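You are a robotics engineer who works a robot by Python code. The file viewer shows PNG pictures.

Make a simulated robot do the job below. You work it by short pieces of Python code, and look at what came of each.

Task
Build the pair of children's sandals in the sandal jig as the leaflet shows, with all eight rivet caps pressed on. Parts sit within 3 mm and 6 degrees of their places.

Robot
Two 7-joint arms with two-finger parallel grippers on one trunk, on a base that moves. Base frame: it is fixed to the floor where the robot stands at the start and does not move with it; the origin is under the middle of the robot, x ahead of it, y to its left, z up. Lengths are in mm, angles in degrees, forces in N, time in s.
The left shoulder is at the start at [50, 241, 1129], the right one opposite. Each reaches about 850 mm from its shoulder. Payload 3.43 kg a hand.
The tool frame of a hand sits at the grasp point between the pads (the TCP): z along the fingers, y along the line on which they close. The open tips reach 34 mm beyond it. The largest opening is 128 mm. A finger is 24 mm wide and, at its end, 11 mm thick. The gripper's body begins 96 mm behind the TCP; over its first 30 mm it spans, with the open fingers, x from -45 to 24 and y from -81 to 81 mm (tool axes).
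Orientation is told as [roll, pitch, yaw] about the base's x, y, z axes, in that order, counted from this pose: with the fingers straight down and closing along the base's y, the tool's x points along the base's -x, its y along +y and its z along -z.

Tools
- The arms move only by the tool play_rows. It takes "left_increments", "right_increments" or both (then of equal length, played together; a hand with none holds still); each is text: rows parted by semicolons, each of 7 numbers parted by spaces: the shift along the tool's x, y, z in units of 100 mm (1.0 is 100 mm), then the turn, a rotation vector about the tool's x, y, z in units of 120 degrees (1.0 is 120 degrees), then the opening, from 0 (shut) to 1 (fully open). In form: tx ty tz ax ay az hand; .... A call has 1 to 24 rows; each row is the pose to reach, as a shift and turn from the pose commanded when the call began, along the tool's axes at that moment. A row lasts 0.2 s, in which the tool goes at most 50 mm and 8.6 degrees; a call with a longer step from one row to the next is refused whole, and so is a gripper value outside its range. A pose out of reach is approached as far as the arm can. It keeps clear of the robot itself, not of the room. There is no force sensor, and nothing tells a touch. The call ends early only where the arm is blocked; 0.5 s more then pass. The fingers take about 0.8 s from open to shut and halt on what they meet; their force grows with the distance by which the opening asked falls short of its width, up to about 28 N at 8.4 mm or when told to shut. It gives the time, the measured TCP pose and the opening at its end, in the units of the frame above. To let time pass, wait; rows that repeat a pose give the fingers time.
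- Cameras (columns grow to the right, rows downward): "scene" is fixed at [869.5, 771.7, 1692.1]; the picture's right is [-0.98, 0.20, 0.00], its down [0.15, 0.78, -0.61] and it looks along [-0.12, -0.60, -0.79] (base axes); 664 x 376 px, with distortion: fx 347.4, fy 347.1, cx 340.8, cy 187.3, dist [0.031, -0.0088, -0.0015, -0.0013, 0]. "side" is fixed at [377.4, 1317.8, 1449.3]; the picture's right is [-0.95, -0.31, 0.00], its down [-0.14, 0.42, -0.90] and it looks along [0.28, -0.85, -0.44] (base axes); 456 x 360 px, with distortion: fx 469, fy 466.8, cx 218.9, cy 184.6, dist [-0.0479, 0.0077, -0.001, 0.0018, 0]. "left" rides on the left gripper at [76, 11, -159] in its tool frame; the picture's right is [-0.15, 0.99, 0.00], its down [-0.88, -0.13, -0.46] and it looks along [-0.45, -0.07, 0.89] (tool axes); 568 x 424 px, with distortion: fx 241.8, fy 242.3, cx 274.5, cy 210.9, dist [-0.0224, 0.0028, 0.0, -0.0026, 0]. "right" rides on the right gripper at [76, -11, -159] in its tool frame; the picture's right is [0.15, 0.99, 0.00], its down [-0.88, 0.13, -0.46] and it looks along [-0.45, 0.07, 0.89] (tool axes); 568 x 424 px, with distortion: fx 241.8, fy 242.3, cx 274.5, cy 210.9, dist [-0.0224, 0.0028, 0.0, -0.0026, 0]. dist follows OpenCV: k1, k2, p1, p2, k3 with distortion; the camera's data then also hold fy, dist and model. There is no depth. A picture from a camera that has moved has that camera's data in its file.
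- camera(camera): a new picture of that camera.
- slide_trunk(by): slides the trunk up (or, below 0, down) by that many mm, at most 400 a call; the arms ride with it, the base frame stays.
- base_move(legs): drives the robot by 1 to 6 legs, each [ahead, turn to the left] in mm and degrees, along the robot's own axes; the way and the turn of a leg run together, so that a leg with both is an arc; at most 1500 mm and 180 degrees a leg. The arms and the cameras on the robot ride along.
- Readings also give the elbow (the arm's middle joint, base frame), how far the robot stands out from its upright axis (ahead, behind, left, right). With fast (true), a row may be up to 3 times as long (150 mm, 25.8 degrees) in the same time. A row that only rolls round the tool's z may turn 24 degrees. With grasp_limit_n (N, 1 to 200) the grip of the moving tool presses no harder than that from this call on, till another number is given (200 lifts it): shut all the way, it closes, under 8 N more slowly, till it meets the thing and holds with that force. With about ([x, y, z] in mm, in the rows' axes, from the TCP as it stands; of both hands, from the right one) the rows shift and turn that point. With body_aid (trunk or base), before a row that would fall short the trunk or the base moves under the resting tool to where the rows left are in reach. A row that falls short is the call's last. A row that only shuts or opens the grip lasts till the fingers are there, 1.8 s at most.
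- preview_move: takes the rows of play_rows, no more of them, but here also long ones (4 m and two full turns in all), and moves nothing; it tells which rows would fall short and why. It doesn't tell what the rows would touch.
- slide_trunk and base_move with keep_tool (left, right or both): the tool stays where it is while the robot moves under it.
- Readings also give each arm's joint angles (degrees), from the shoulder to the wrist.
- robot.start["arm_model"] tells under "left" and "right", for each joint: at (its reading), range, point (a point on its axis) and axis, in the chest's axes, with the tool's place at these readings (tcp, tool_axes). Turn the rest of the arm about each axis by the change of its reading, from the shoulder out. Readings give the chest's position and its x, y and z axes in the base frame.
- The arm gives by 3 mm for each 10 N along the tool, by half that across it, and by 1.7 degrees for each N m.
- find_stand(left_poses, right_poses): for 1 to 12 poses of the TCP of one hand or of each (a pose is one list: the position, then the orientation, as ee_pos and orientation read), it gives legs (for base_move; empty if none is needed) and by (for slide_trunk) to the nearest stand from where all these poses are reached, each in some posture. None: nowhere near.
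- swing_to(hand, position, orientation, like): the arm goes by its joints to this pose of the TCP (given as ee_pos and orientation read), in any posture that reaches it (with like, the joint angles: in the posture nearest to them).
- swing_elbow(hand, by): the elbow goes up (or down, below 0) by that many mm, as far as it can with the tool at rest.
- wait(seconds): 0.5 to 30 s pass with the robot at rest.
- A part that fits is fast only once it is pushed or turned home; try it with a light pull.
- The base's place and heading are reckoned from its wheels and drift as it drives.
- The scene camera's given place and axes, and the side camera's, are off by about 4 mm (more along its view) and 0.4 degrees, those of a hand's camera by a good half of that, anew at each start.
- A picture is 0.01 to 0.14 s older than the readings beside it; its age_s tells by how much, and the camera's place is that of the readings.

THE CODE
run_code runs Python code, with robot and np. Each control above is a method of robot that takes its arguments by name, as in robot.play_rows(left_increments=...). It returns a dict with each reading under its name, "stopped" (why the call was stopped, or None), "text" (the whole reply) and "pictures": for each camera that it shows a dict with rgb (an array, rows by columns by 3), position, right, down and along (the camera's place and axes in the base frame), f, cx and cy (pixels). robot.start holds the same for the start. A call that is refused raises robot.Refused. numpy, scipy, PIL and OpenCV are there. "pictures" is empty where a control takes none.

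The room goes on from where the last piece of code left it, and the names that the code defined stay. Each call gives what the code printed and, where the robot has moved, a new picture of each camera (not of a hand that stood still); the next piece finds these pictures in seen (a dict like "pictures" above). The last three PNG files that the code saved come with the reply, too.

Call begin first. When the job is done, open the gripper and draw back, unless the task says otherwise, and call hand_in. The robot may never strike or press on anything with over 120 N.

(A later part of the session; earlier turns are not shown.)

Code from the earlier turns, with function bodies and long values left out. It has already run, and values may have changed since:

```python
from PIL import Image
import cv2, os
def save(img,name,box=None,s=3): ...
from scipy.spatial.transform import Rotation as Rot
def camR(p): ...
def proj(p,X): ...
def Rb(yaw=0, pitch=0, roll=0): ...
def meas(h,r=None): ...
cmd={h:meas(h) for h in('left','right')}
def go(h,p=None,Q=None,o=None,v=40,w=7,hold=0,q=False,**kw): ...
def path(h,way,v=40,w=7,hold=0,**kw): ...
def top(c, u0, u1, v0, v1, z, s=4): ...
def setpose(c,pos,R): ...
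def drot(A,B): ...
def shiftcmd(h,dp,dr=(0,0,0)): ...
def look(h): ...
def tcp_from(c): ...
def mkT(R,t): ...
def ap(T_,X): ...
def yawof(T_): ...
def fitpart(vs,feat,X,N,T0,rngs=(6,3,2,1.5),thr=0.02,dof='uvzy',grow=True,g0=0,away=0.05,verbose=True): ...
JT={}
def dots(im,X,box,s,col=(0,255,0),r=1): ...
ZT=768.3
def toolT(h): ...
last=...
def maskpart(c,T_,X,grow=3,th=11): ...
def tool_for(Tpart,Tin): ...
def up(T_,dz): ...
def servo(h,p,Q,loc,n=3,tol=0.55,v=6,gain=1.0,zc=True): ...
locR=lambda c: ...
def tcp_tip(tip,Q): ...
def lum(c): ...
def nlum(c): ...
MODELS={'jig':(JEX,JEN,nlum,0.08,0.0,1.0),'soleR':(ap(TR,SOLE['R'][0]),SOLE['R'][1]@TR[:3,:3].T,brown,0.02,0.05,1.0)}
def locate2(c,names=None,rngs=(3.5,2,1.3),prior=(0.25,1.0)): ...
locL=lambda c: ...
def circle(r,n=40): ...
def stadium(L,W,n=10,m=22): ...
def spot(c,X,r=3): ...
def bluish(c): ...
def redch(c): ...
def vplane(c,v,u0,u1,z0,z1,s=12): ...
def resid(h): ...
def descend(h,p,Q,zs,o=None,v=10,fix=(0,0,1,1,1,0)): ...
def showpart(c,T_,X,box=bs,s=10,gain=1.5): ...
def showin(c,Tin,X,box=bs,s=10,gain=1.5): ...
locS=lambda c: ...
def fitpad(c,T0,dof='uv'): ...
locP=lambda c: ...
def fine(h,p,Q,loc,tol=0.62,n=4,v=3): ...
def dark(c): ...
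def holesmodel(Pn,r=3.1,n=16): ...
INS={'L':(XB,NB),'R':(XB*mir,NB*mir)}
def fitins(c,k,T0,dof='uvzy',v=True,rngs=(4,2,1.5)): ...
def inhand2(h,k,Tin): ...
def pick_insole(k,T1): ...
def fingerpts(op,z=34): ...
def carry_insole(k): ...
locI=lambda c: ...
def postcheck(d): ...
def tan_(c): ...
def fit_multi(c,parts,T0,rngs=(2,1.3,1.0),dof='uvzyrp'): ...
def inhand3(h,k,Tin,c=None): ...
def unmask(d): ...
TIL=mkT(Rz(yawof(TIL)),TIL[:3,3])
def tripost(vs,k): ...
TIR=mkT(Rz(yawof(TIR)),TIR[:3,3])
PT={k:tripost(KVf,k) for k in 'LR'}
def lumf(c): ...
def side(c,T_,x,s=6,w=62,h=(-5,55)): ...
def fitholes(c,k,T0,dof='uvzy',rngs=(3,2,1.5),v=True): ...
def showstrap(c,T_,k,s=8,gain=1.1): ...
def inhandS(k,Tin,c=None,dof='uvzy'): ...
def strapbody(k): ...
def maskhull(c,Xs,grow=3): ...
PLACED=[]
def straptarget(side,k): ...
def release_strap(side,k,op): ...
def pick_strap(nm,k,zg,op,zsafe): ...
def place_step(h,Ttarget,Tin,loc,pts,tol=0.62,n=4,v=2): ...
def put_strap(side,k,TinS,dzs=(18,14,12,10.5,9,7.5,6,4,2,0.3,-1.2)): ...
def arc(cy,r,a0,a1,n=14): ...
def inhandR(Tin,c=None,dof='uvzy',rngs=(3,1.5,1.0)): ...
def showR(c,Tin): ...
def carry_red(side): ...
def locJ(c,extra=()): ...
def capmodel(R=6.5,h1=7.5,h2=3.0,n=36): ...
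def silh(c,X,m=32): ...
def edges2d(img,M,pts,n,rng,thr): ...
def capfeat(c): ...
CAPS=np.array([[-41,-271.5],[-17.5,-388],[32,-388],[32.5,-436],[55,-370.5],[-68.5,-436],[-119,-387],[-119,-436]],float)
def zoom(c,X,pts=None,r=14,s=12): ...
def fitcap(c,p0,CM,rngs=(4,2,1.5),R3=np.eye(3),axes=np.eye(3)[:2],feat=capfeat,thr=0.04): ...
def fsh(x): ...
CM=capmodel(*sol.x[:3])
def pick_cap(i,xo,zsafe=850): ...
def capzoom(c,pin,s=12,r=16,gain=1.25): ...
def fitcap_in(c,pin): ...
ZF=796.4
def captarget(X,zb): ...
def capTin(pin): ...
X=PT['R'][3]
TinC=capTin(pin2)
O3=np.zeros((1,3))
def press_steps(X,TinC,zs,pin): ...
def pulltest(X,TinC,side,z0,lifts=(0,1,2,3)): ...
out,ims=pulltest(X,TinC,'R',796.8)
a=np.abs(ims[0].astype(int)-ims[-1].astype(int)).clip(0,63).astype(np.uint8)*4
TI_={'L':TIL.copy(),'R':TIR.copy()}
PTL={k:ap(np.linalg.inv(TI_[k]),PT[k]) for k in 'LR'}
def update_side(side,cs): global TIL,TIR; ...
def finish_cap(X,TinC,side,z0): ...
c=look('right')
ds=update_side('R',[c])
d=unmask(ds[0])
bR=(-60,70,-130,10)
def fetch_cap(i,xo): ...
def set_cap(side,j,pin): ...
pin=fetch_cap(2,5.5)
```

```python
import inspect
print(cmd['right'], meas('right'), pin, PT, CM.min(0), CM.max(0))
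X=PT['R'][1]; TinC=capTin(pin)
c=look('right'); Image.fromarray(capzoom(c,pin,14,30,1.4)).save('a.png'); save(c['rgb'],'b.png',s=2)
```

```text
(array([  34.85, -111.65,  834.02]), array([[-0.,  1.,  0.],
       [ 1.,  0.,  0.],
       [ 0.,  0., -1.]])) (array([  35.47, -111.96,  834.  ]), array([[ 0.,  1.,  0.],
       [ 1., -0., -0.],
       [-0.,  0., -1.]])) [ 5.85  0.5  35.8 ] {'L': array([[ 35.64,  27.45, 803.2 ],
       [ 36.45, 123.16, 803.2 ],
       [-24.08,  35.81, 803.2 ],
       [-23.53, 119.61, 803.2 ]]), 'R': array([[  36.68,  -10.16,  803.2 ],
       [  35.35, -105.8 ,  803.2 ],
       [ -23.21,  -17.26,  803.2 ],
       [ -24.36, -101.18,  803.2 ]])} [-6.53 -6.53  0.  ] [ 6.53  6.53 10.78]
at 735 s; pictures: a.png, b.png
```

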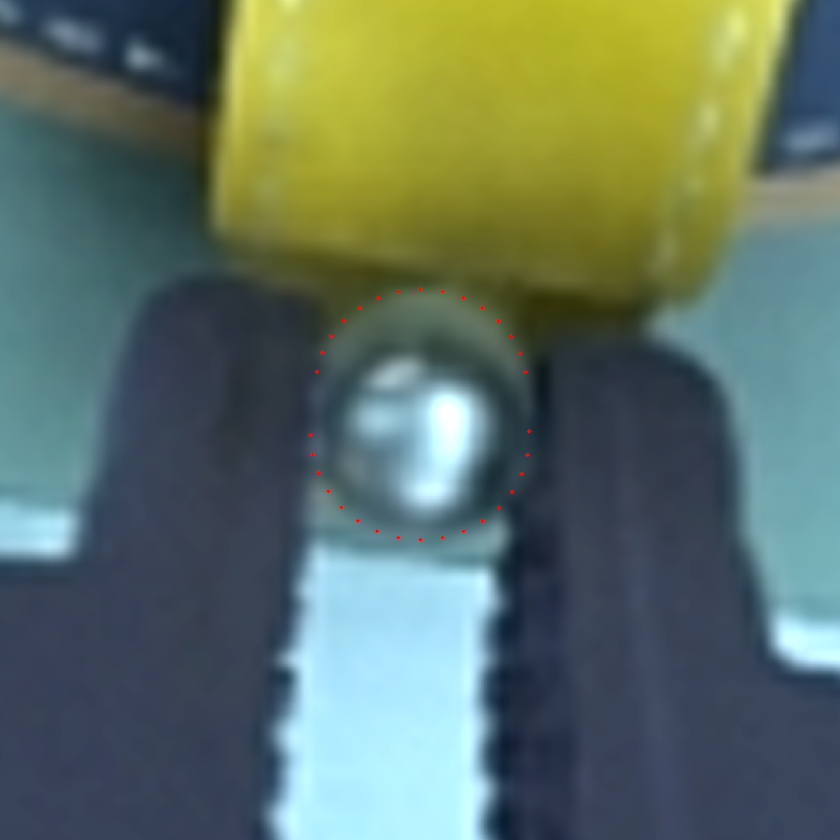

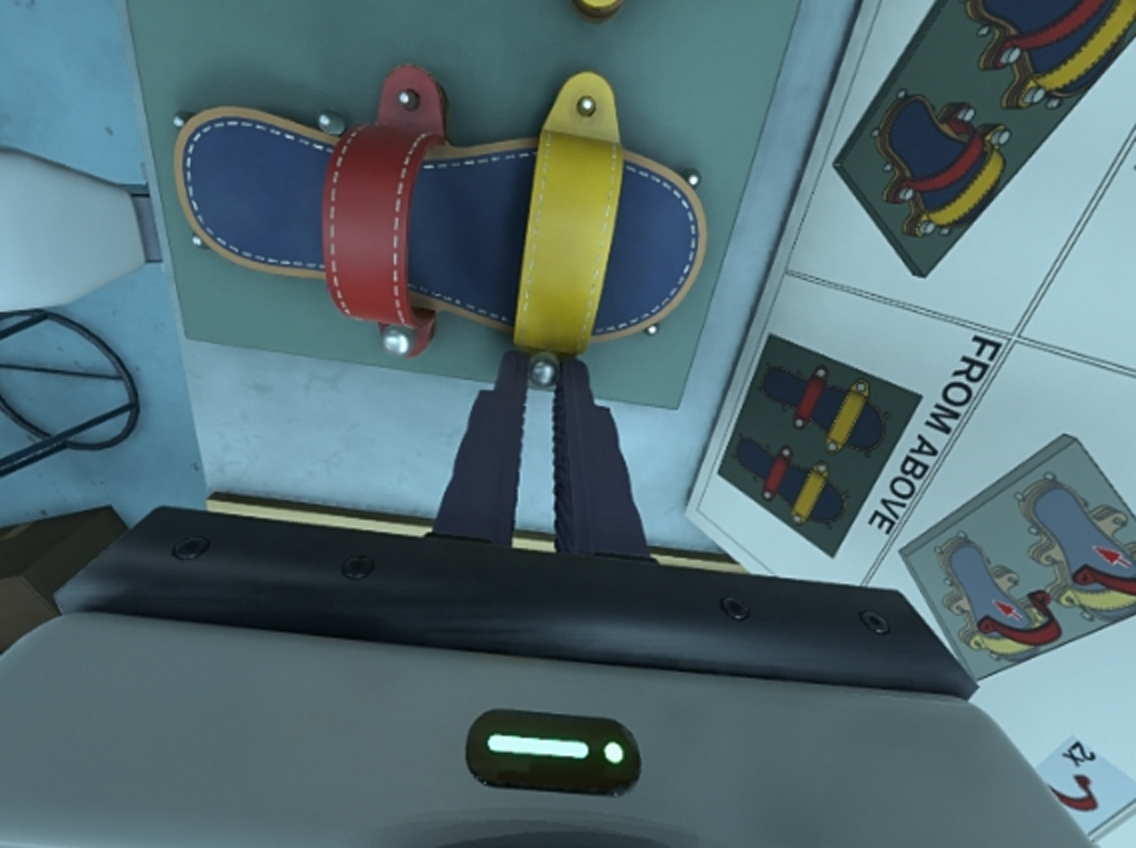

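```python
pr=sorted(set((round(float(z),2),round(float(np.hypot(x,y)),2)) for x,y,z in CM)); print(pr)
p=cmd['right'][0].copy()
go('right',[p[0],p[1],831.5],v=2,hold=2,q=True); c1=look('right'); d=locJ(c1); pt,Qt=tcp_from(d); print(pt,drot(Qt,Rb(-90)),meas('right')[0])
go('right',o=22/128,hold=3,q=True); c2=look('right')
go('right',[p[0],p[1],834],v=2,hold=2,q=True); c3=look('right'); d=locJ(c3); pt,Qt=tcp_from(d); print(pt,drot(Qt,Rb(-90)),meas('right')[0])
pc,e,_=fitcap(d,[X[0],X[1],797],CM,rngs=(3,1.5),axes=np.eye(3)[[0,2]]); print(pc,e)
Image.fromarray(np.hstack([capzoom(c,pin,10,22,1.4) for c in (c1,c2,c3)])).save('a.png')
Image.fromarray(np.hstack([zoom(d,[*x[:2],801],silh(d,np.r_[x[:2],ZF]+CM)[0],18,14) for x in (X,PT['R'][3])])).save('b.png')
```

```text
[(0.0, 6.53), (7.69, 6.53), (8.45, 6.32), (9.21, 5.68), (9.86, 4.65), (10.36, 3.29), (10.67, 1.7), (10.78, 0.0)]
[  34.71 -111.88  831.41] [ 0.05 -0.03 -0.16] [  35.88 -111.13  832.  ]
[  35.22 -111.98  833.88] [ 0.05 -0.03 -0.16] [  36.12 -111.69  834.5 ]
[  35.35 -105.8   797.  ] (0.0, 0, 0.0)
at 738 s; pictures: scene, right, side, a.png, b.png
```

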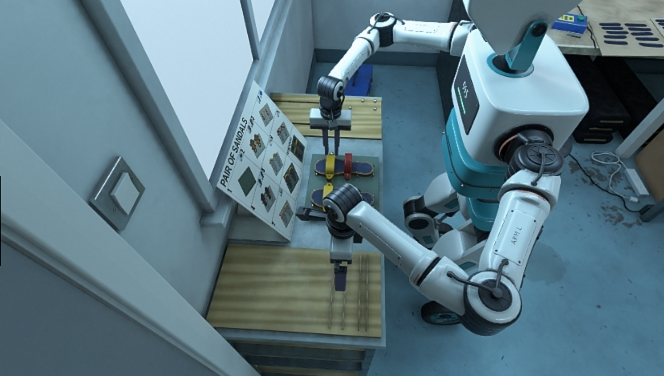

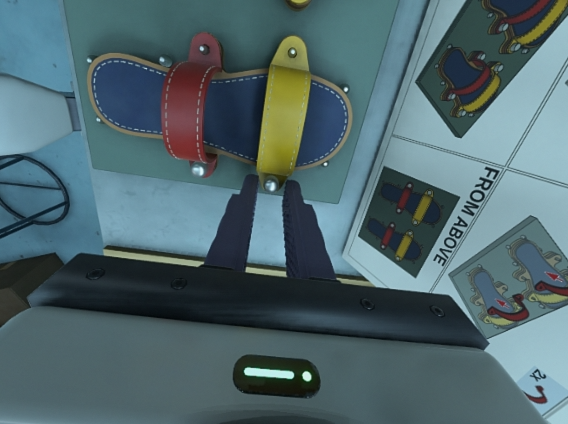

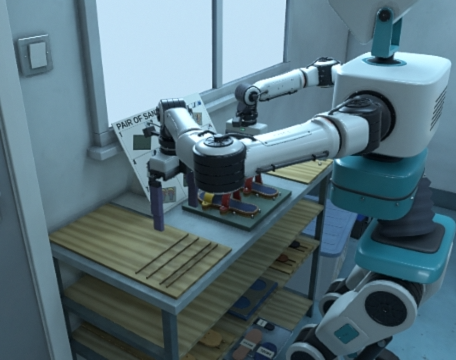

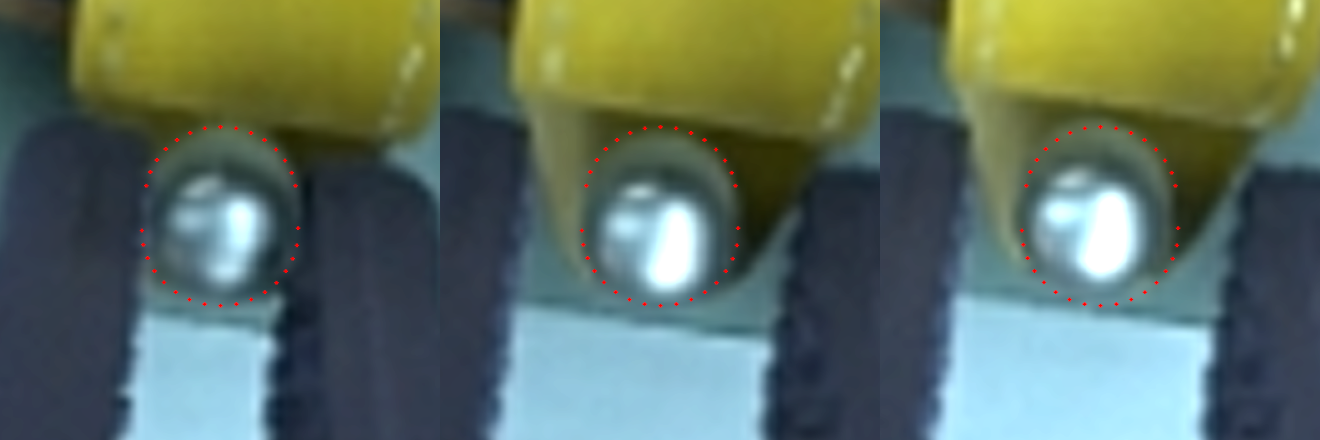

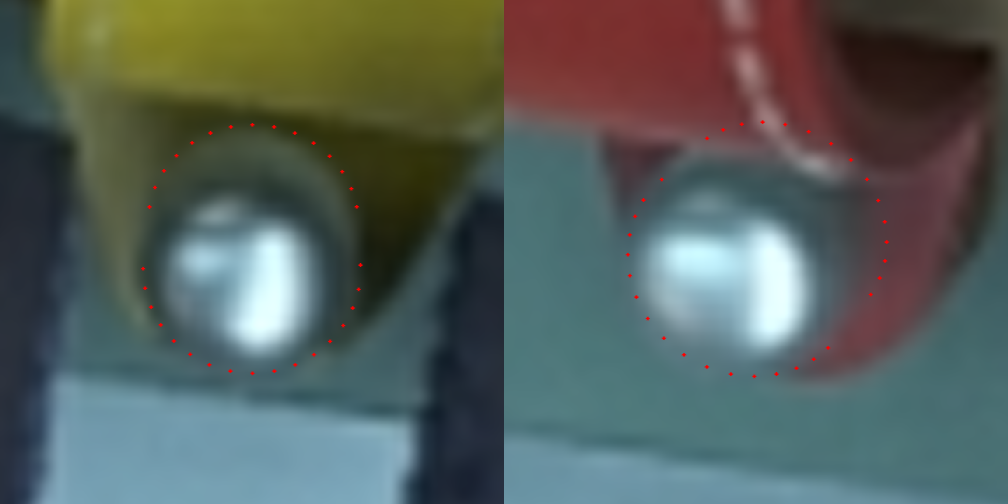

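```python
go('right',o=0,hold=3,q=True); c=look('right'); print(c['open'])
pin=np.array([5.85,0.5,834-796.4]); pin=fitcap_in(c,pin); TinC=capTin(pin)
log,im2=press_steps(X,TinC,[796.4,794.5,792.5,790.5],pin); z0=log[-1][1]
Image.fromarray(np.hstack(im2)).save('a.png')
out_,_=pulltest(X,TinC,'R',z0,(0,2,3.5))
print(out_)
```

```text
11.8
cap in hand [ 4.3  0.5 37.6] grow px -1.61 n 5 open 11.8
aim 796.4  cap bottom 796.19  ~-1 N side [ 0.05 -1.15] read z 797.0 [ 0.02 -0.03 -0.18] open 11.8 (0.09, [64, 89])
aim 794.5  cap bottom 795.92  ~5 N side [ 0.09 -1.02] read z 796.9 [ 0.02 -0.05 -0.18] open 11.8 (0.078, [64, 90])
aim 792.5  cap bottom 795.84  ~11 N side [ 0.12 -1.03] read z 796.9 [ 0.03 -0.04 -0.19] open 11.8 (0.077, [64, 90])
aim 790.5  cap bottom 795.84  ~18 N side [ 0.1  -1.07] read z 796.9 [ 0.03 -0.03 -0.2 ] open 11.8 (0.081, [64, 90])
lift 0 foot in tool frame [ 6.2   0.69 37.48] sandal rpy [ 0.11 -0.3  -0.59] read z 797.5 open 11.8
lift 2 foot in tool frame [ 6.18  0.68 37.57] sandal rpy [ 0.04 -0.2  -0.6 ] read z 797.9 open 11.8
lift 3.5 foot in tool frame [ 6.14  0.69 37.54] sandal rpy [-0.56 -0.21 -0.58] read z 799.0 open 11.8
[np.float64(37.475980626188175), np.float64(37.56561146150409), np.float64(37.54418300771715)]
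at 745 s; pictures: scene, right, side, a.png
```

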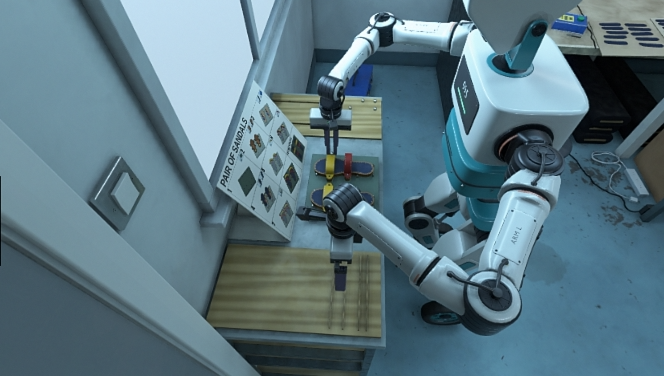

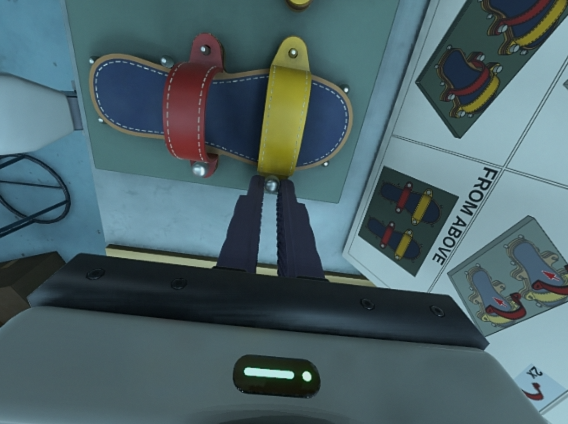

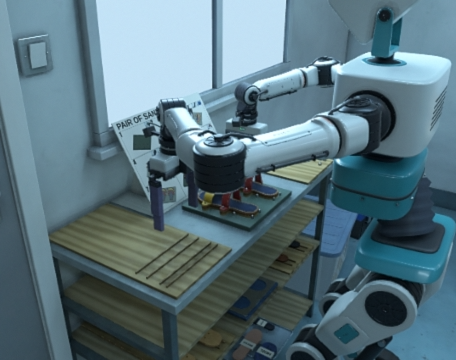

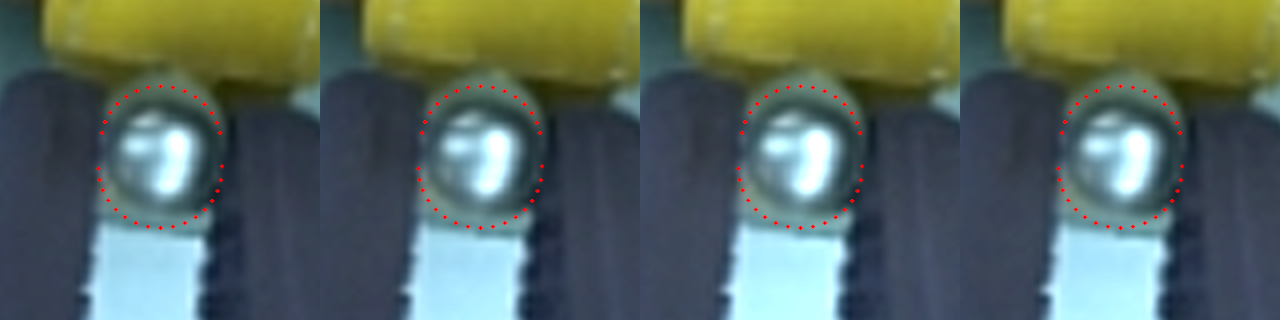

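```python
pin=np.array([5.9,0.5,37.6]); TinC=capTin(pin)
log,im2=press_steps(X,TinC,[796,793,796],pin); z0=795.9
out_,_=pulltest(X,TinC,'R',z0,(0,2,3.5,4.5))
print(out_)
```

```text
aim 796.0  cap bottom 796.54  ~2 N side [-0.24 -0.24] read z 797.1 [ 0.01  0.06 -0.2 ] open 11.8 (0.087, [68, 88])
aim 793.0  cap bottom 796.63  ~12 N side [-0.21 -0.21] read z 797.0 [ 0.02  0.02 -0.24] open 11.8 (0.095, [69, 89])
aim 796.0  cap bottom 796.65  ~2 N side [-0.25 -0.21] read z 797.0 [ 0.02  0.07 -0.23] open 11.8 (0.093, [69, 88])
lift 0 foot in tool frame [ 6.15  0.65 37.53] sandal rpy [ 0.03 -0.3  -0.52] read z 797.0 open 11.8
lift 2 foot in tool frame [ 6.17  0.64 37.42] sandal rpy [-0.15 -0.2  -0.5 ] read z 797.1 open 11.8
lift 3.5 foot in tool frame [ 6.12  0.67 37.54] sandal rpy [-0.82 -0.36 -0.56] read z 798.0 open 11.8
lift 4.5 foot in tool frame [ 6.05  0.63 37.58] sandal rpy [-1.24 -0.34 -0.22] read z 799.9 open 11.8
[np.float64(37.53460258964947), np.float64(37.41502101339847), np.float64(37.54223118869129), np.float64(37.57831760204408)]
at 751 s; pictures: scene, side
```

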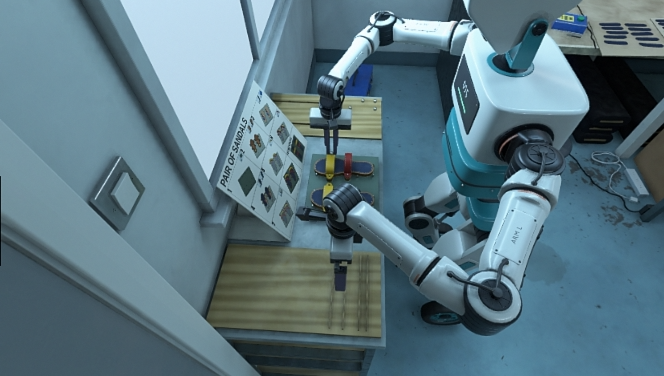

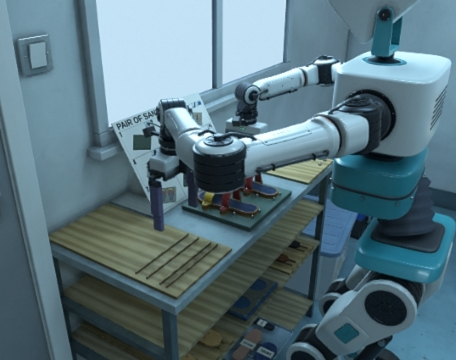

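```python
finish_cap(X,TinC,'R',796.4)
go('right',[5,TI_['R'][1,3]-70,894],o=80/128,hold=1,q=True)
ds=update_side('R',[look('right')]); d=unmask(ds[0]); v0=TI_['R'][1,3]
Image.fromarray(np.clip(top(d,-50,60,v0-70,v0+70,800,5)*1.3,0,255).astype(np.uint8)).save('c.png')
postcheck(d)
def fetch_cap(i,xo,hz=3.2):
    Q=Rb(-90); q=CAPS[i]; tp=lambda q: np.r_[q[0]-0.5,q[1]-xo,ZT+34+hz]
    p=cmd['right'][0]; go('right',[p[0],p[1],max(p[2],894)],q=True)
    go('right',[(p[0]+q[0])/2,-200,894],Q,o=26/128,q=True)
    go('right',np.r_[tp(q)[:2],850],Q,q=True)
    m=descend('right',tp(q),Q,[34,28,23,19,16],v=25,fix=(0.7,0.7,1,1,1,0))
    go('right',tp(q)+[0,0,15],hold=1,q=True)
    c=look('right'); pc,e,_=fitcap(c,[*q,ZT],CM,rngs=(5,3,1.5)); print('cap',pc,e); a=zoom(c,pc+[0,0,5],silh(c,pc+CM)[0],16)
    Image.fromarray(a).save('a.png'); assert e[1]>=20 and e[0]<0.35 and np.linalg.norm(pc[:2]-q)<5
    go('right',tp(pc),v=5,hold=1,q=True); zr=resid('right')[2]
    pin=ap(np.linalg.inv(toolT('right')),pc); pin[1]=0.5
    go('right',o=0,hold=3,q=True); c0=look('right')
    go('right',tp(pc)+[0,0,4],v=3,hold=1,q=True); go('right',tp(pc)+[0,0,17],v=5,hold=1,q=True); print('open',c0['open'],last['right_opening'],'z read %.1f'%zr)
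    assert 10<last['right_opening']<14
    u=float(np.clip(pc[0],-85,40)); path('right',[([u,pc[1]+40,823],Q),([u,-185,823],Q)],v=14,hold=1)
    c2=look('right'); pin=fitcap_in(c2,pin); assert 10<c2['open']<14
    Image.fromarray(np.hstack([a,capzoom(c0,pin),capzoom(c2,pin,gain=1.3)])).save('b.png')
    return pin
print(CAPS)
pin=fetch_cap(4,-5.5)
```

```text
fit t [  6.13 -58.18 793.51] rpy [ 0.    0.   -0.77] grow 0.00 med 0.08 p90 0.19 n [92]
R moved [0.06 0.01 0.  ] 0.02 from jig place [0.91 0.62] -0.19
R [ 36.71 -10.14 803.2 ] [ 0.04 -0.    0.  ]
R [  35.43 -105.78  803.2 ] [ 1.44 -0.91  0.  ]
R [-23.17 -17.26 803.2 ] [-0.09 -0.23  0.  ]
[[ -41.  -271.5]
 [ -17.5 -388. ]
 [  32.  -388. ]
 [  32.5 -436. ]
 [  55.  -370.5]
 [ -68.5 -436. ]
 [-119.  -387. ]
 [-119.  -436. ]]
reading offset [ 2.59  0.41 -0.24 -0.02 -0.04  0.1 ]
cap [  54.52 -370.39  768.3 ] (0.1, 27, 0.12)
open 11.8 11.8 z read -1.2
right pos [  39.67 -183.13  823.9 ] err [-0.33  1.87  0.9 ] rpy [  0.1  -0.1 -89.9] angerr [-0.1 -0.1  0.1] open 11.8 t 771.5
cap in hand [-5.69  0.5  37.2 ] grow px -0.04 n 22 open 11.8
at 772 s; pictures: scene, right, side, c.png, a.png, b.png
```

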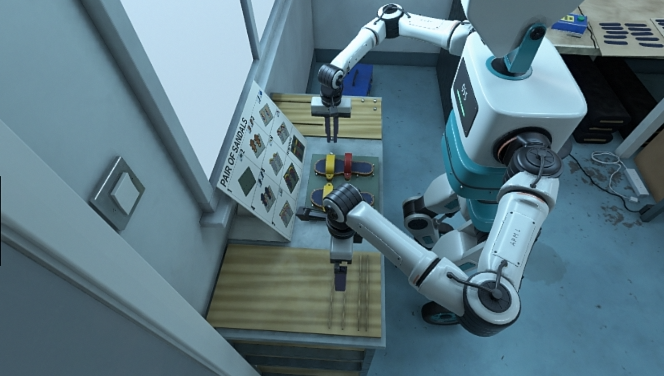

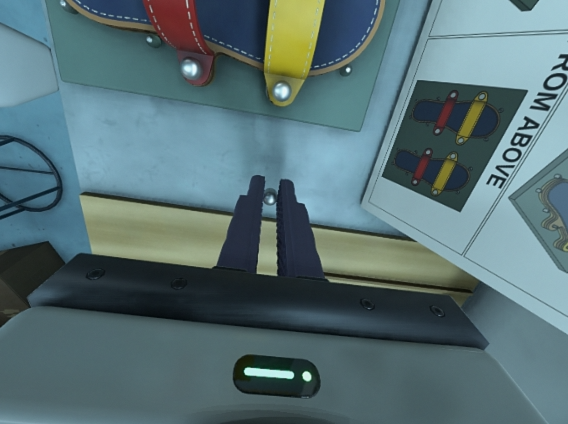

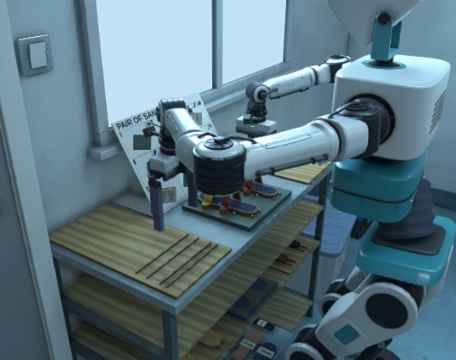

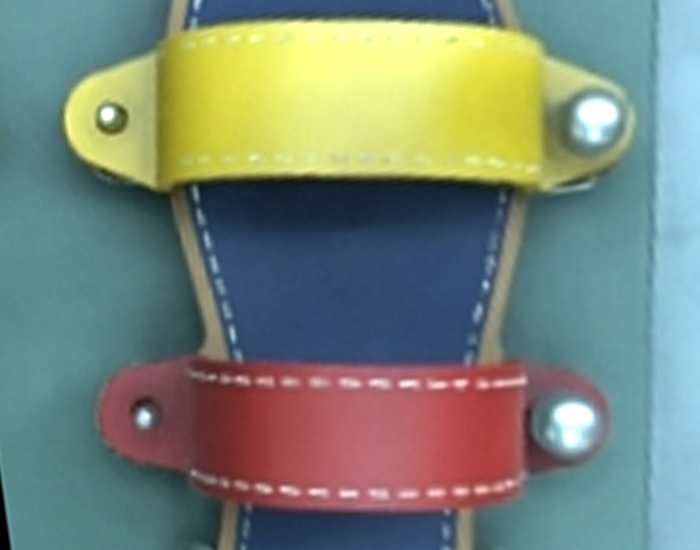

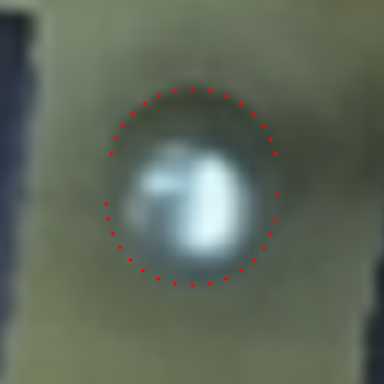

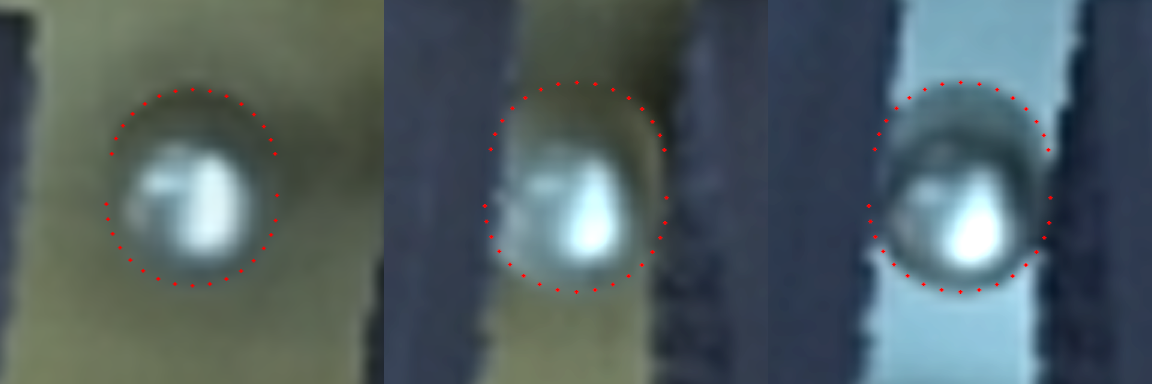

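```python
pin[2]=36.7; pin=fitcap_in(look('right'),pin)
def set_cap(side,j,pin):
    X=PT[side][j]; TinC=capTin(pin); out=-np.sign(pin[0])
    assert out*(X[1]-TI_[side][1,3])>0 and 4.3<abs(pin[0])<7.5
    p,Q=tool_for(captarget(X,814),TinC); p0=cmd['right'][0]
    zt=850 if (side=='R' and out<0) else 894
    go('right',[p0[0],p0[1],zt],v=12,q=True); go('right',[p[0],p[1]+out*3,zt],v=15,q=True)
    loc=lambda c: (lambda d: dict(d,M0=c['M']))(locate2(maskhull(c,PLACED),['jig','ins'+side]))
    if zt>850: servo('right',[p[0],p[1]+out*3,887],Q,locJ,n=2,v=10); 
    d=servo('right',np.array([p[0],p[1]+out*1.5,857]),Q,locJ,n=2,v=8,gain=0.9); ims=[capzoom(d,pin,8,20,1.5)]
    assert 10<d['open']<14
    for zb in [810,806.5,804.5,803,801,799]:
        d,e=place_step('right',captarget(X,zb),TinC,loc,O3,n=4 if zb>805 else 2,tol=0.62 if zb>805 else 0.75); ims.append(capzoom(d,pin,8,20,1.5))
        if e[2]>1.8 or not 10<d['open']<14: Image.fromarray(np.hstack(ims[-4:])).save('a.png'); raise RuntimeError('held up')
    log,im2=press_steps(X,TinC,[797,795,792.5,790.5],pin); z0=log[-1][1]
    Image.fromarray(np.hstack([ims[0],ims[2],ims[-1],im2[-1]])).save('a.png')
    assert z0<798.2
    out_,_=pulltest(X,TinC,side,z0,(0,2,3.5,4.5))
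    fast=out_[-1]-out_[0]<0.8; print('FAST' if fast else 'LOOSE'); assert fast
    finish_cap(X,TinC,side,z0)
    p=cmd['right'][0]; go('right',[p[0],p[1],max(p[2],894)],q=True); go('right',[5,TI_[side][1,3]-70,894],o=80/128,hold=1,q=True)
    ds=update_side(side,[look('right')]); d=unmask(ds[0]); v0=TI_[side][1,3]
    Image.fromarray(np.clip(top(d,-50,60,v0-70,v0+70,800,5)*1.3,0,255).astype(np.uint8)).save('c.png')
set_cap('R',0,pin)
```

```text
cap in hand [-5.47  0.5  36.7 ] grow px -0.05 n 22 open 11.8
  z 887.0 err [-0.51 -0.59  0.36] [-0.04  0.01 -0.07] (0.095, [78, 91, 26])
  z 887.0 err [-0.8  -0.7   0.23] [-0.01 -0.02 -0.06] (0.099, [77, 90, 30])
  z 857.0 err [-0.77 -0.83  0.12] [ 0.05 -0.07 -0.13] (0.107, [49, 89, 40])
  z 857.0 err [ 0.26 -0.94 -0.05] [ 0.04 -0.08 -0.16] (0.115, [48, 90, 42])
  z 810.0 err [0.65 2.95 0.75] worst 3.02 [-0.12  0.06  0.05] (0.06, [44, 44])
  z 810.0 err [-0.09 -0.16  0.66] worst 0.18 [-0.11  0.06  0.07] (0.061, [45, 44])
  z 806.5 err [-0.07 -0.06  0.73] worst 0.09 [-0.11  0.07  0.08] (0.052, [45, 43])
  z 804.5 err [-0.14 -0.09  0.53] worst 0.17 [-0.08  0.05  0.1 ] (0.049, [45, 43])
  z 803.0 err [-0.09 -0.13  0.79] worst 0.16 [-0.12  0.07  0.06] (0.056, [45, 44])
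  z 801.0 err [-0.24 -0.17  0.67] worst 0.29 [-0.1   0.05  0.06] (0.051, [45, 43])
  z 799.0 err [-0.15  0.12  0.73] worst 0.19 [-0.09  0.05  0.04] (0.057, [45, 43])
aim 797.0  cap bottom 796.62  ~-1 N side [-0.46 -1.82] read z 797.2 [ 0.08 -0.12 -0.1 ] open 11.8 (0.12, [45, 88, 39])
aim 795.0  cap bottom 795.23  ~1 N side [-0.44 -1.75] read z 796.2 [ 0.05 -0.18 -0.11] open 11.8 (0.121, [45, 90, 42])
aim 792.5  cap bottom 794.98  ~8 N side [-0.35 -1.76] read z 796.2 [ 0.11 -0.13 -0.12] open 11.8 (0.137, [45, 88, 41])
aim 790.5  cap bottom 794.80  ~14 N side [-0.28 -1.72] read z 796.2 [ 0.03 -0.09 -0.12] open 11.8 (0.129, [45, 88, 42])
lift 0 foot in tool frame [-7.51  0.77 38.61] sandal rpy [ 0.45  0.87 -1.38] read z 796.6 open 11.8
lift 2 foot in tool frame [-7.05  0.63 38.45] sandal rpy [ 0.39  0.73 -1.15] read z 796.6 open 11.8
lift 3.5 foot in tool frame [-7.16 -0.3  39.3 ] sandal rpy [ 0.71  0.43 -0.9 ] read z 797.7 open 11.8
lift 4.5 foot in tool frame [-6.9   0.04 39.07] sandal rpy [ 1.73  0.5  -1.  ] read z 799.2 open 11.9
FAST
fit t [  6.18 -58.19 793.51] rpy [ 0.    0.   -0.76] grow 0.00 med 0.08 p90 0.24 n [93]
R moved [ 0.05 -0.    0.  ] 0.01 from jig place [0.96 0.62] -0.17
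at 798 s; pictures: scene, right, side, a.png, c.png
```

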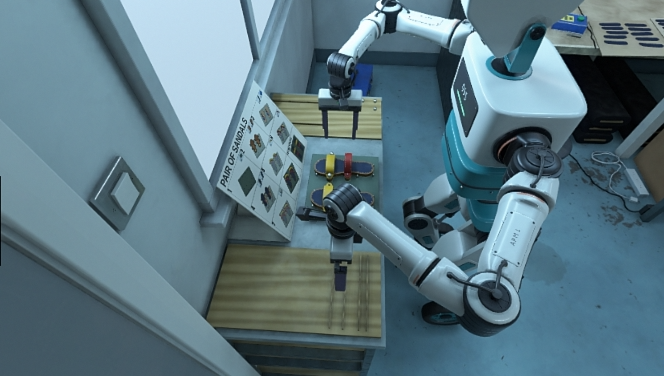

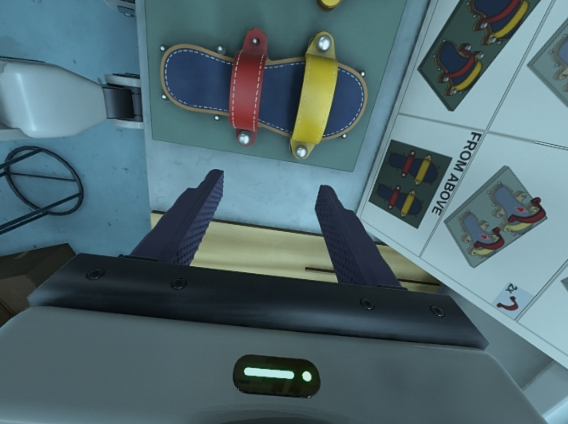

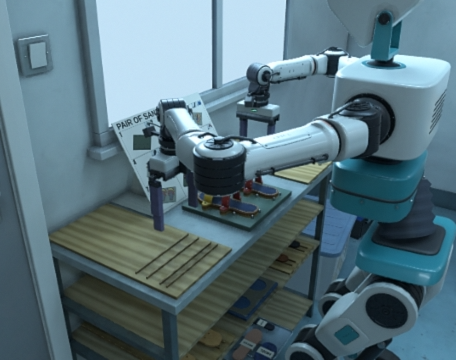

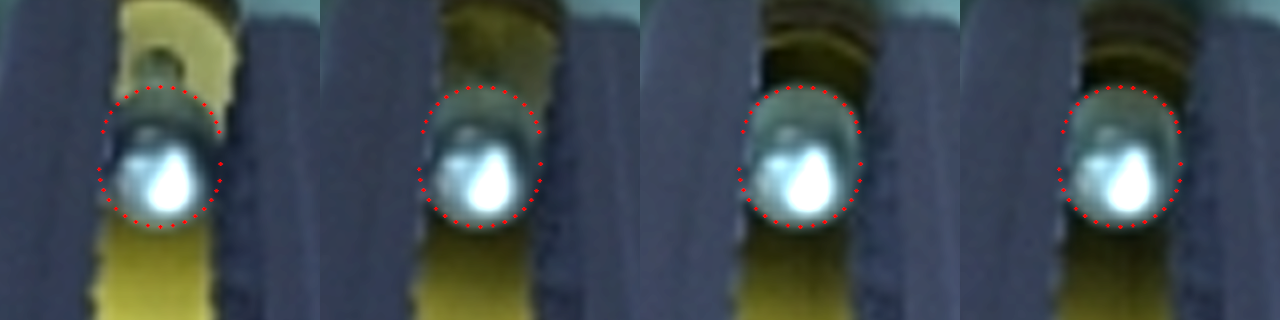

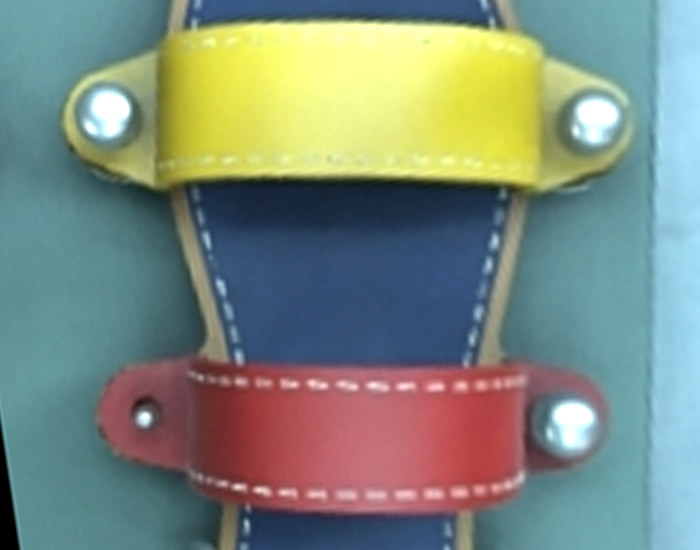

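```python
go('right',[5,TI_['L'][1,3]-70,894],o=80/128,hold=1,q=True)
c=look('right'); 
for ms in (['jig'],['jig','insL'],['jig','insR'],['jig','insL','insR']):
    d=locate2(maskhull(c,PLACED),ms); pt,Qt=tcp_from(d); print(ms,pt-cmd['right'][0],drot(Qt,cmd['right'][1]),d['rms'])
print(resid('right'))
d=unmask(locJ(c)); postcheck(d); v0=TI_['L'][1,3]
Image.fromarray(np.clip(top(d,-50,60,v0-70,v0+70,800,5)*1.3,0,255).astype(np.uint8)).save('c.png')
```

```text
['jig'] [ 2.06 -0.    0.03] [-0.   -0.01  0.2 ] (0.038, [36])
['jig', 'insL'] [ 1.6  -4.08  1.05] [-0.01  0.03  0.03] (0.079, [93, 95])
['jig', 'insR'] [ 1.5 -3.7  0.6] [-0.12 -0.05  0.02] (0.077, [91, 19])
['jig', 'insL', 'insR'] [ 1.59 -4.12  0.91] [0.02 0.03 0.03] (0.083, [92, 95, 17])
[ 1.72 -3.94 -0.2   0.    0.    0.2 ]
L [ 35.64  27.45 803.2 ] [0.07 0.15 0.  ]
L [ 36.45 123.16 803.2 ] [ 0.07 -0.02  0.  ]
L [-24.08  35.81 803.2 ] [-0.17  0.08  0.  ]
L [-23.53 119.61 803.2 ] [ 0.17 -0.11  0.  ]
R [ 36.75 -10.13 803.2 ] [ 0.7  -1.74  0.  ]
R [  35.49 -105.77  803.2 ] [ 0.89 -2.35  0.  ]
R [-23.13 -17.27 803.2 ] [-0.02 -0.98  0.  ]
R [ -24.22 -101.2   803.2 ] [ 0.02 -5.17  0.  ]
at 800 s; pictures: scene, right, side, c.png
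```

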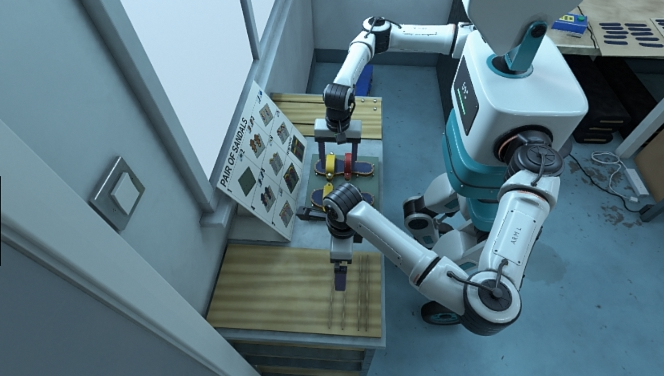

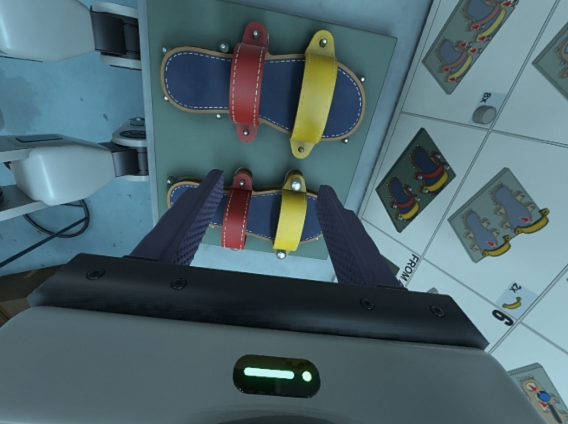

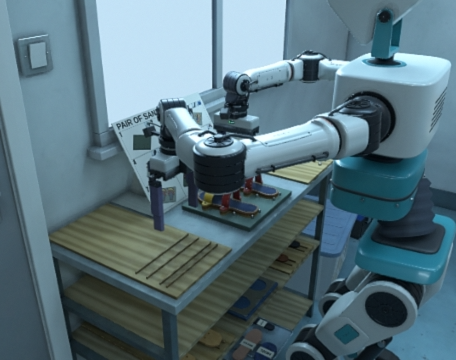

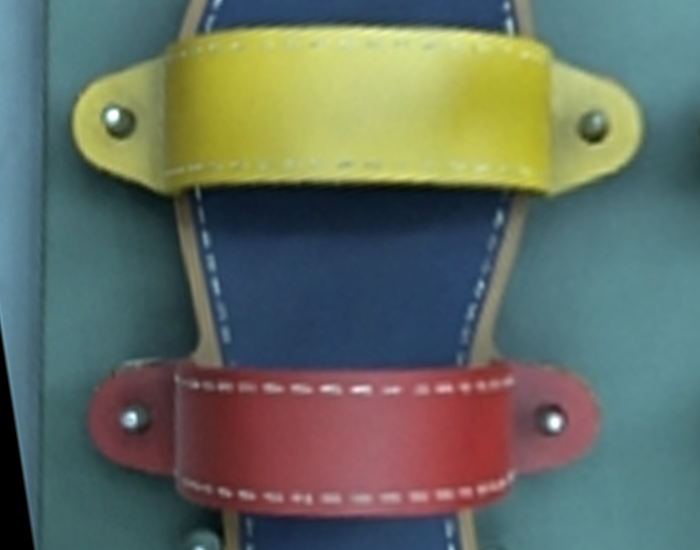

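```python
d=locJ(c); pt,Qt=tcp_from(d); shiftcmd('right',pt-cmd['right'][0])
Q=Rb(-90); X=PT['R'][0]; pin=np.array([-5.5,0.5,37.4]); TinC=capTin(pin); p,_=tool_for(captarget(X,796.4),TinC)
go('right',[p[0],p[1]+3,894],Q,o=22/128,hold=1,q=True)
CS=[]
for z in (875,857,846):
    go('right',[p[0],p[1]+1,z],v=10,hold=1,q=True); c=look('right'); CS.append(c); print('z',z,'resid',resid('right'))
    for ms in (['jig','insL'],['jig','insR'],['jig','insL','insR']):
        d=locate2(maskhull(c,PLACED),ms); pt,Qt=tcp_from(d); print('  ',ms,pt-cmd['right'][0],drot(Qt,cmd['right'][1]),d['rms'])
im=cv2.resize(c['rgb'],None,fx=2.5,fy=2.5,interpolation=cv2.INTER_CUBIC); cm=maskhull(c,PLACED)
for k in MODELS:
    for q_ in proj(d,MODELS[k][0]):
        x,y=int(round(q_[0])),int(round(q_[1]))
        if 0<=x<568 and 0<=y<424 and cm['M'][y,x]>0: cv2.circle(im,(int((q_[0]+.5)*2.5),int((q_[1]+.5)*2.5)),1,(255,0,0),-1)
Image.fromarray(im[:800]).save('a.png')
Image.fromarray(zoom(d,[*X[:2],801],silh(d,np.r_[X[:2],ZF]+CM)[0],22,14)).save('b.png')
```

```text
z 875 resid [-1.64  1.34 -1.6   0.    0.    0.2 ]
   ['jig', 'insL'] [-2.05  1.38 -1.32] [-0.08 -0.04  0.06] (0.06, [71, 92])
   ['jig', 'insR'] [-1.82  4.11 -0.35] [-0.07  0.03  0.46] (0.133, [55, 42])
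   ['jig', 'insL', 'insR'] [-2.27  1.2  -1.5 ] [ 0.04 -0.13  0.02] (0.085, [71, 92, 33])
z 857 resid [-1.14  0.64 -1.3   0.    0.    0.2 ]
   ['jig', 'insL'] [-1.88  1.44 -1.66] [-0.15 -0.07  0.08] (0.066, [48, 90])
   ['jig', 'insR'] [-1.55  4.38 -0.58] [-0.02 -0.01  0.56] (0.122, [41, 43])
   ['jig', 'insL', 'insR'] [-2.23  1.16 -2.  ] [ 0.1  -0.22  0.02] (0.101, [47, 91, 38])
z 846 resid [-1.    2.85 -1.    0.1   0.    0.2 ]
   ['jig', 'insL'] [-2.05  1.69 -0.63] [-0.08 -0.01  0.1 ] (0.055, [45, 90])
   ['jig', 'insR'] [-1.91  3.66 -0.23] [-0.04  0.02  0.28] (0.058, [41, 42])
   ['jig', 'insL', 'insR'] [-2.45  1.45 -1.  ] [ 0.16 -0.15  0.  ] (0.116, [45, 90, 42])
at 803 s; pictures: scene, right, side, a.png, b.png
```

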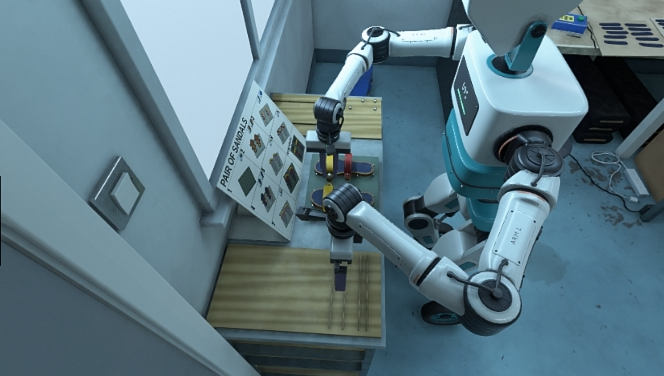

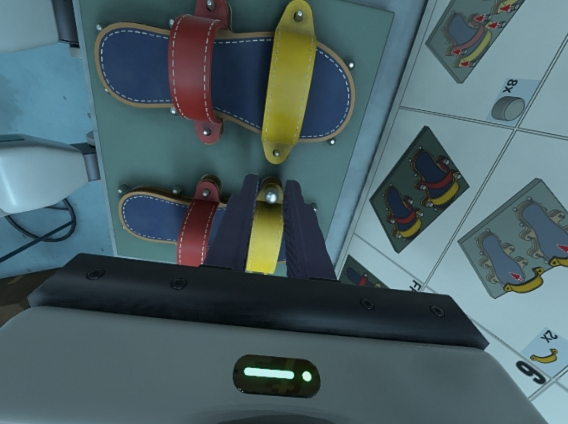

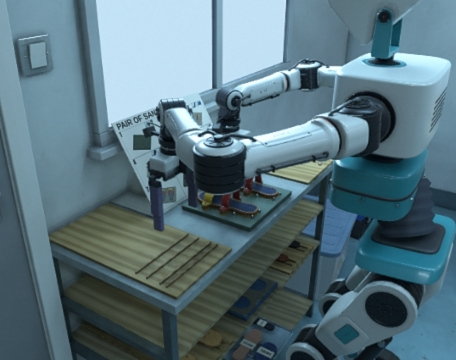

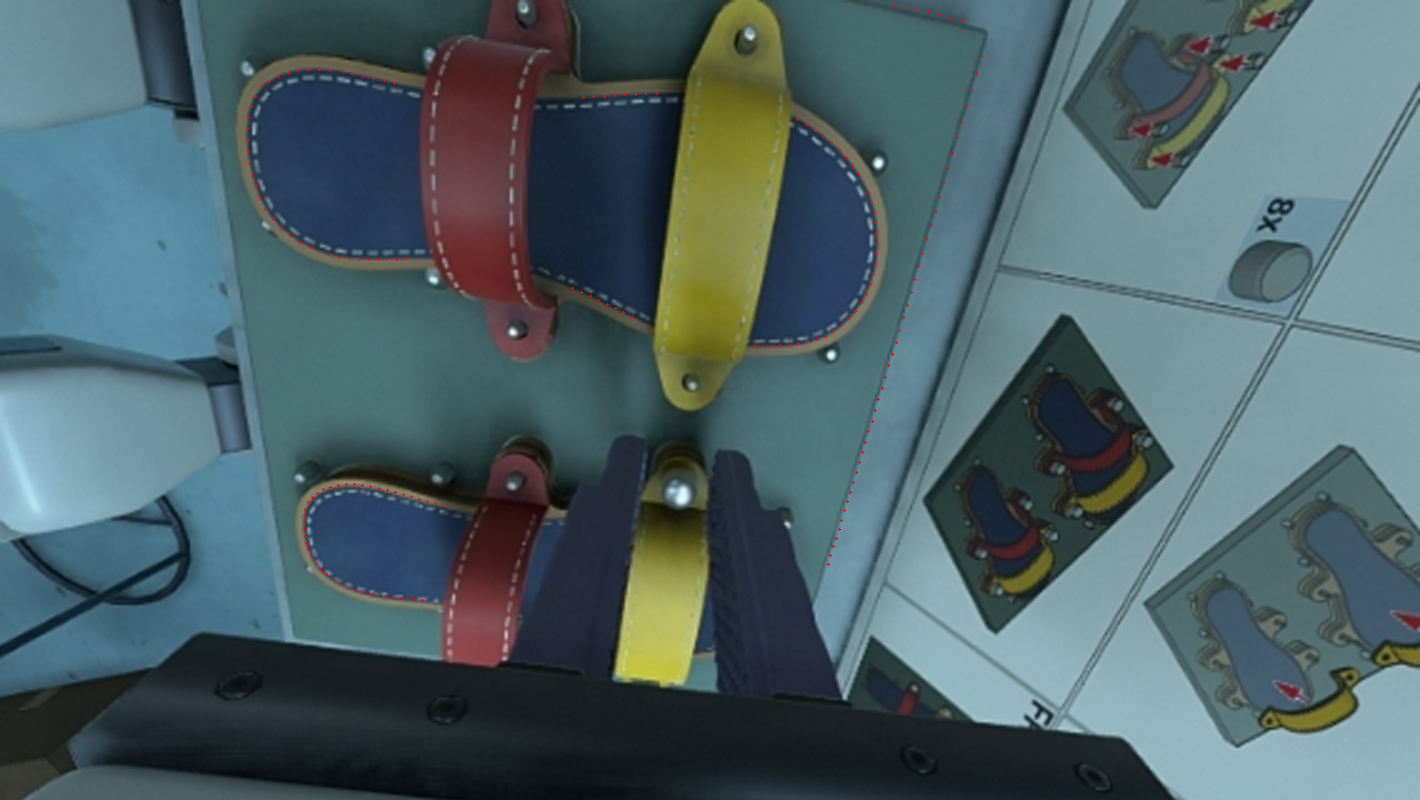

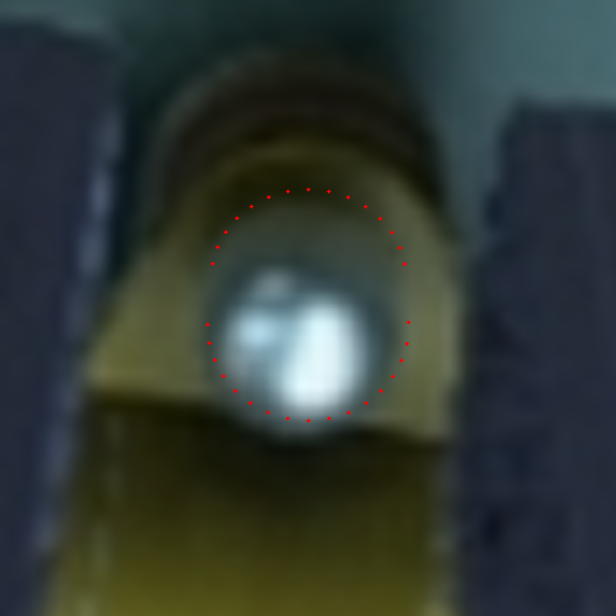

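```python
def locL(c):
    d=locate2(maskhull(c,PLACED),['jig','insL']); d['M0']=c['M']; return d
Xc=X+[-0.3,-0.5,0]
for zb in (808,804,799,796.4):
    d,e=place_step('right',captarget(Xc,zb),TinC,locL,O3,n=3 if zb>800 else 1)
    if zb==808: shiftcmd('right',[0,0,e[2]])
print(resid('right'))
c0=look('right'); go('right',o=0,hold=3,q=True); c1=look('right')
def press2(X,TinC,zs,pin,loc):
    log=[];ims=[]
    for zb in zs:
        p,Q=tool_for(captarget(X,zb),TinC); go('right',p,Q,v=2,hold=2,q=True); c=look('right')
        c=setpose(c,c['position']+[0,0,(log[-1][1]-zb) if log and log[-1][1]-zb>1.5 else 0],camR(c))
        d=loc(c); pt,Qt=tcp_from(d); b=ap(mkT(Qt,pt)@TinC,O3)[0]; log.append((zb,b[2]))
        print('aim %.1f  cap bottom %.2f  ~%.0f N'%(zb,b[2],(b[2]-zb)*3.33),'side',b[:2]-X[:2],'read',resid('right')[:2],'z %.1f'%(meas('right')[0][2]-pin[2]),'open',c['open'],d['rms']); ims.append(capzoom(d,pin,8,20,1.5))
    return log,ims
log,im2=press2(Xc,TinC,[796.4,794,792,790],pin,locL); z0=log[-1][1]
Image.fromarray(np.hstack([capzoom(c0,pin,8,20,1.5),capzoom(c1,pin,8,20,1.5),im2[0],im2[-1]])).save('a.png')
out_,ims=pulltest(Xc,TinC,'R',z0,(0,2,3.5,4.5))
Image.fromarray(np.vstack([np.clip(cv2.resize(i[140:270,110:340],None,fx=4.5,fy=4.5,interpolation=cv2.INTER_CUBIC)*1.4,0,255).astype(np.uint8) for i in (ims[0],ims[-1])])).save('b.png')
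```

```text
z 808.0 err [-2.79  1.85 -0.86] worst 3.35 [-0.1  -0.03  0.13] (0.058, [43, 90])
  z 808.0 err [ 0.01  0.28 -0.69] worst 0.28 [-0.09 -0.03  0.08] (0.05, [42, 89])
  z 804.0 err [0.61 0.67 0.25] worst 0.90 [-0.02  0.01  0.14] (0.059, [42, 89])
  z 804.0 err [0.6  0.53 0.2 ] worst 0.80 [-0.02  0.01  0.11] (0.061, [42, 89])
  z 799.0 err [ 0.83  0.16 -0.75] worst 0.85 [-0.1  -0.04  0.11] (0.052, [42, 88])
  z 796.4 err [ 0.87  0.1  -1.16] worst 0.88 [-0.13 -0.07  0.1 ] (0.051, [41, 89])
[ 2.01  0.31 -2.4   0.    0.    0.2 ]
aim 796.4  cap bottom 795.28  ~-4 N side [0.68 0.33] read [1.84 0.57] z 794.0 open 11.5 (0.053, [44, 90])
aim 794.0  cap bottom 794.67  ~2 N side [0.83 0.32] read [1.74 0.55] z 794.0 open 11.5 (0.069, [44, 90])
aim 792.0  cap bottom 794.79  ~9 N side [0.82 0.33] read [1.74 0.55] z 794.0 open 11.5 (0.063, [44, 89])
aim 790.0  cap bottom 794.73  ~16 N side [0.83 0.32] read [1.72 0.64] z 794.0 open 11.5 (0.065, [44, 89])
lift 0 foot in tool frame [-8.52  0.43 37.6 ] sandal rpy [ 0.6   0.68 -1.86] read z 794.0 open 11.5
lift 2 foot in tool frame [-7.68  1.78 36.1 ] sandal rpy [ 1.51  0.96 -1.91] read z 795.5 open 11.5
lift 3.5 foot in tool frame [-8.49 -0.59 38.74] sandal rpy [ 1.04  0.1  -1.54] read z 797.4 open 11.5
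lift 4.5 foot in tool frame [-7.77 -0.06 37.56] sandal rpy [ 1.93 -0.22 -1.46] read z 798.3 open 11.5
at 815 s; pictures: scene, right, side, a.png, b.png
```

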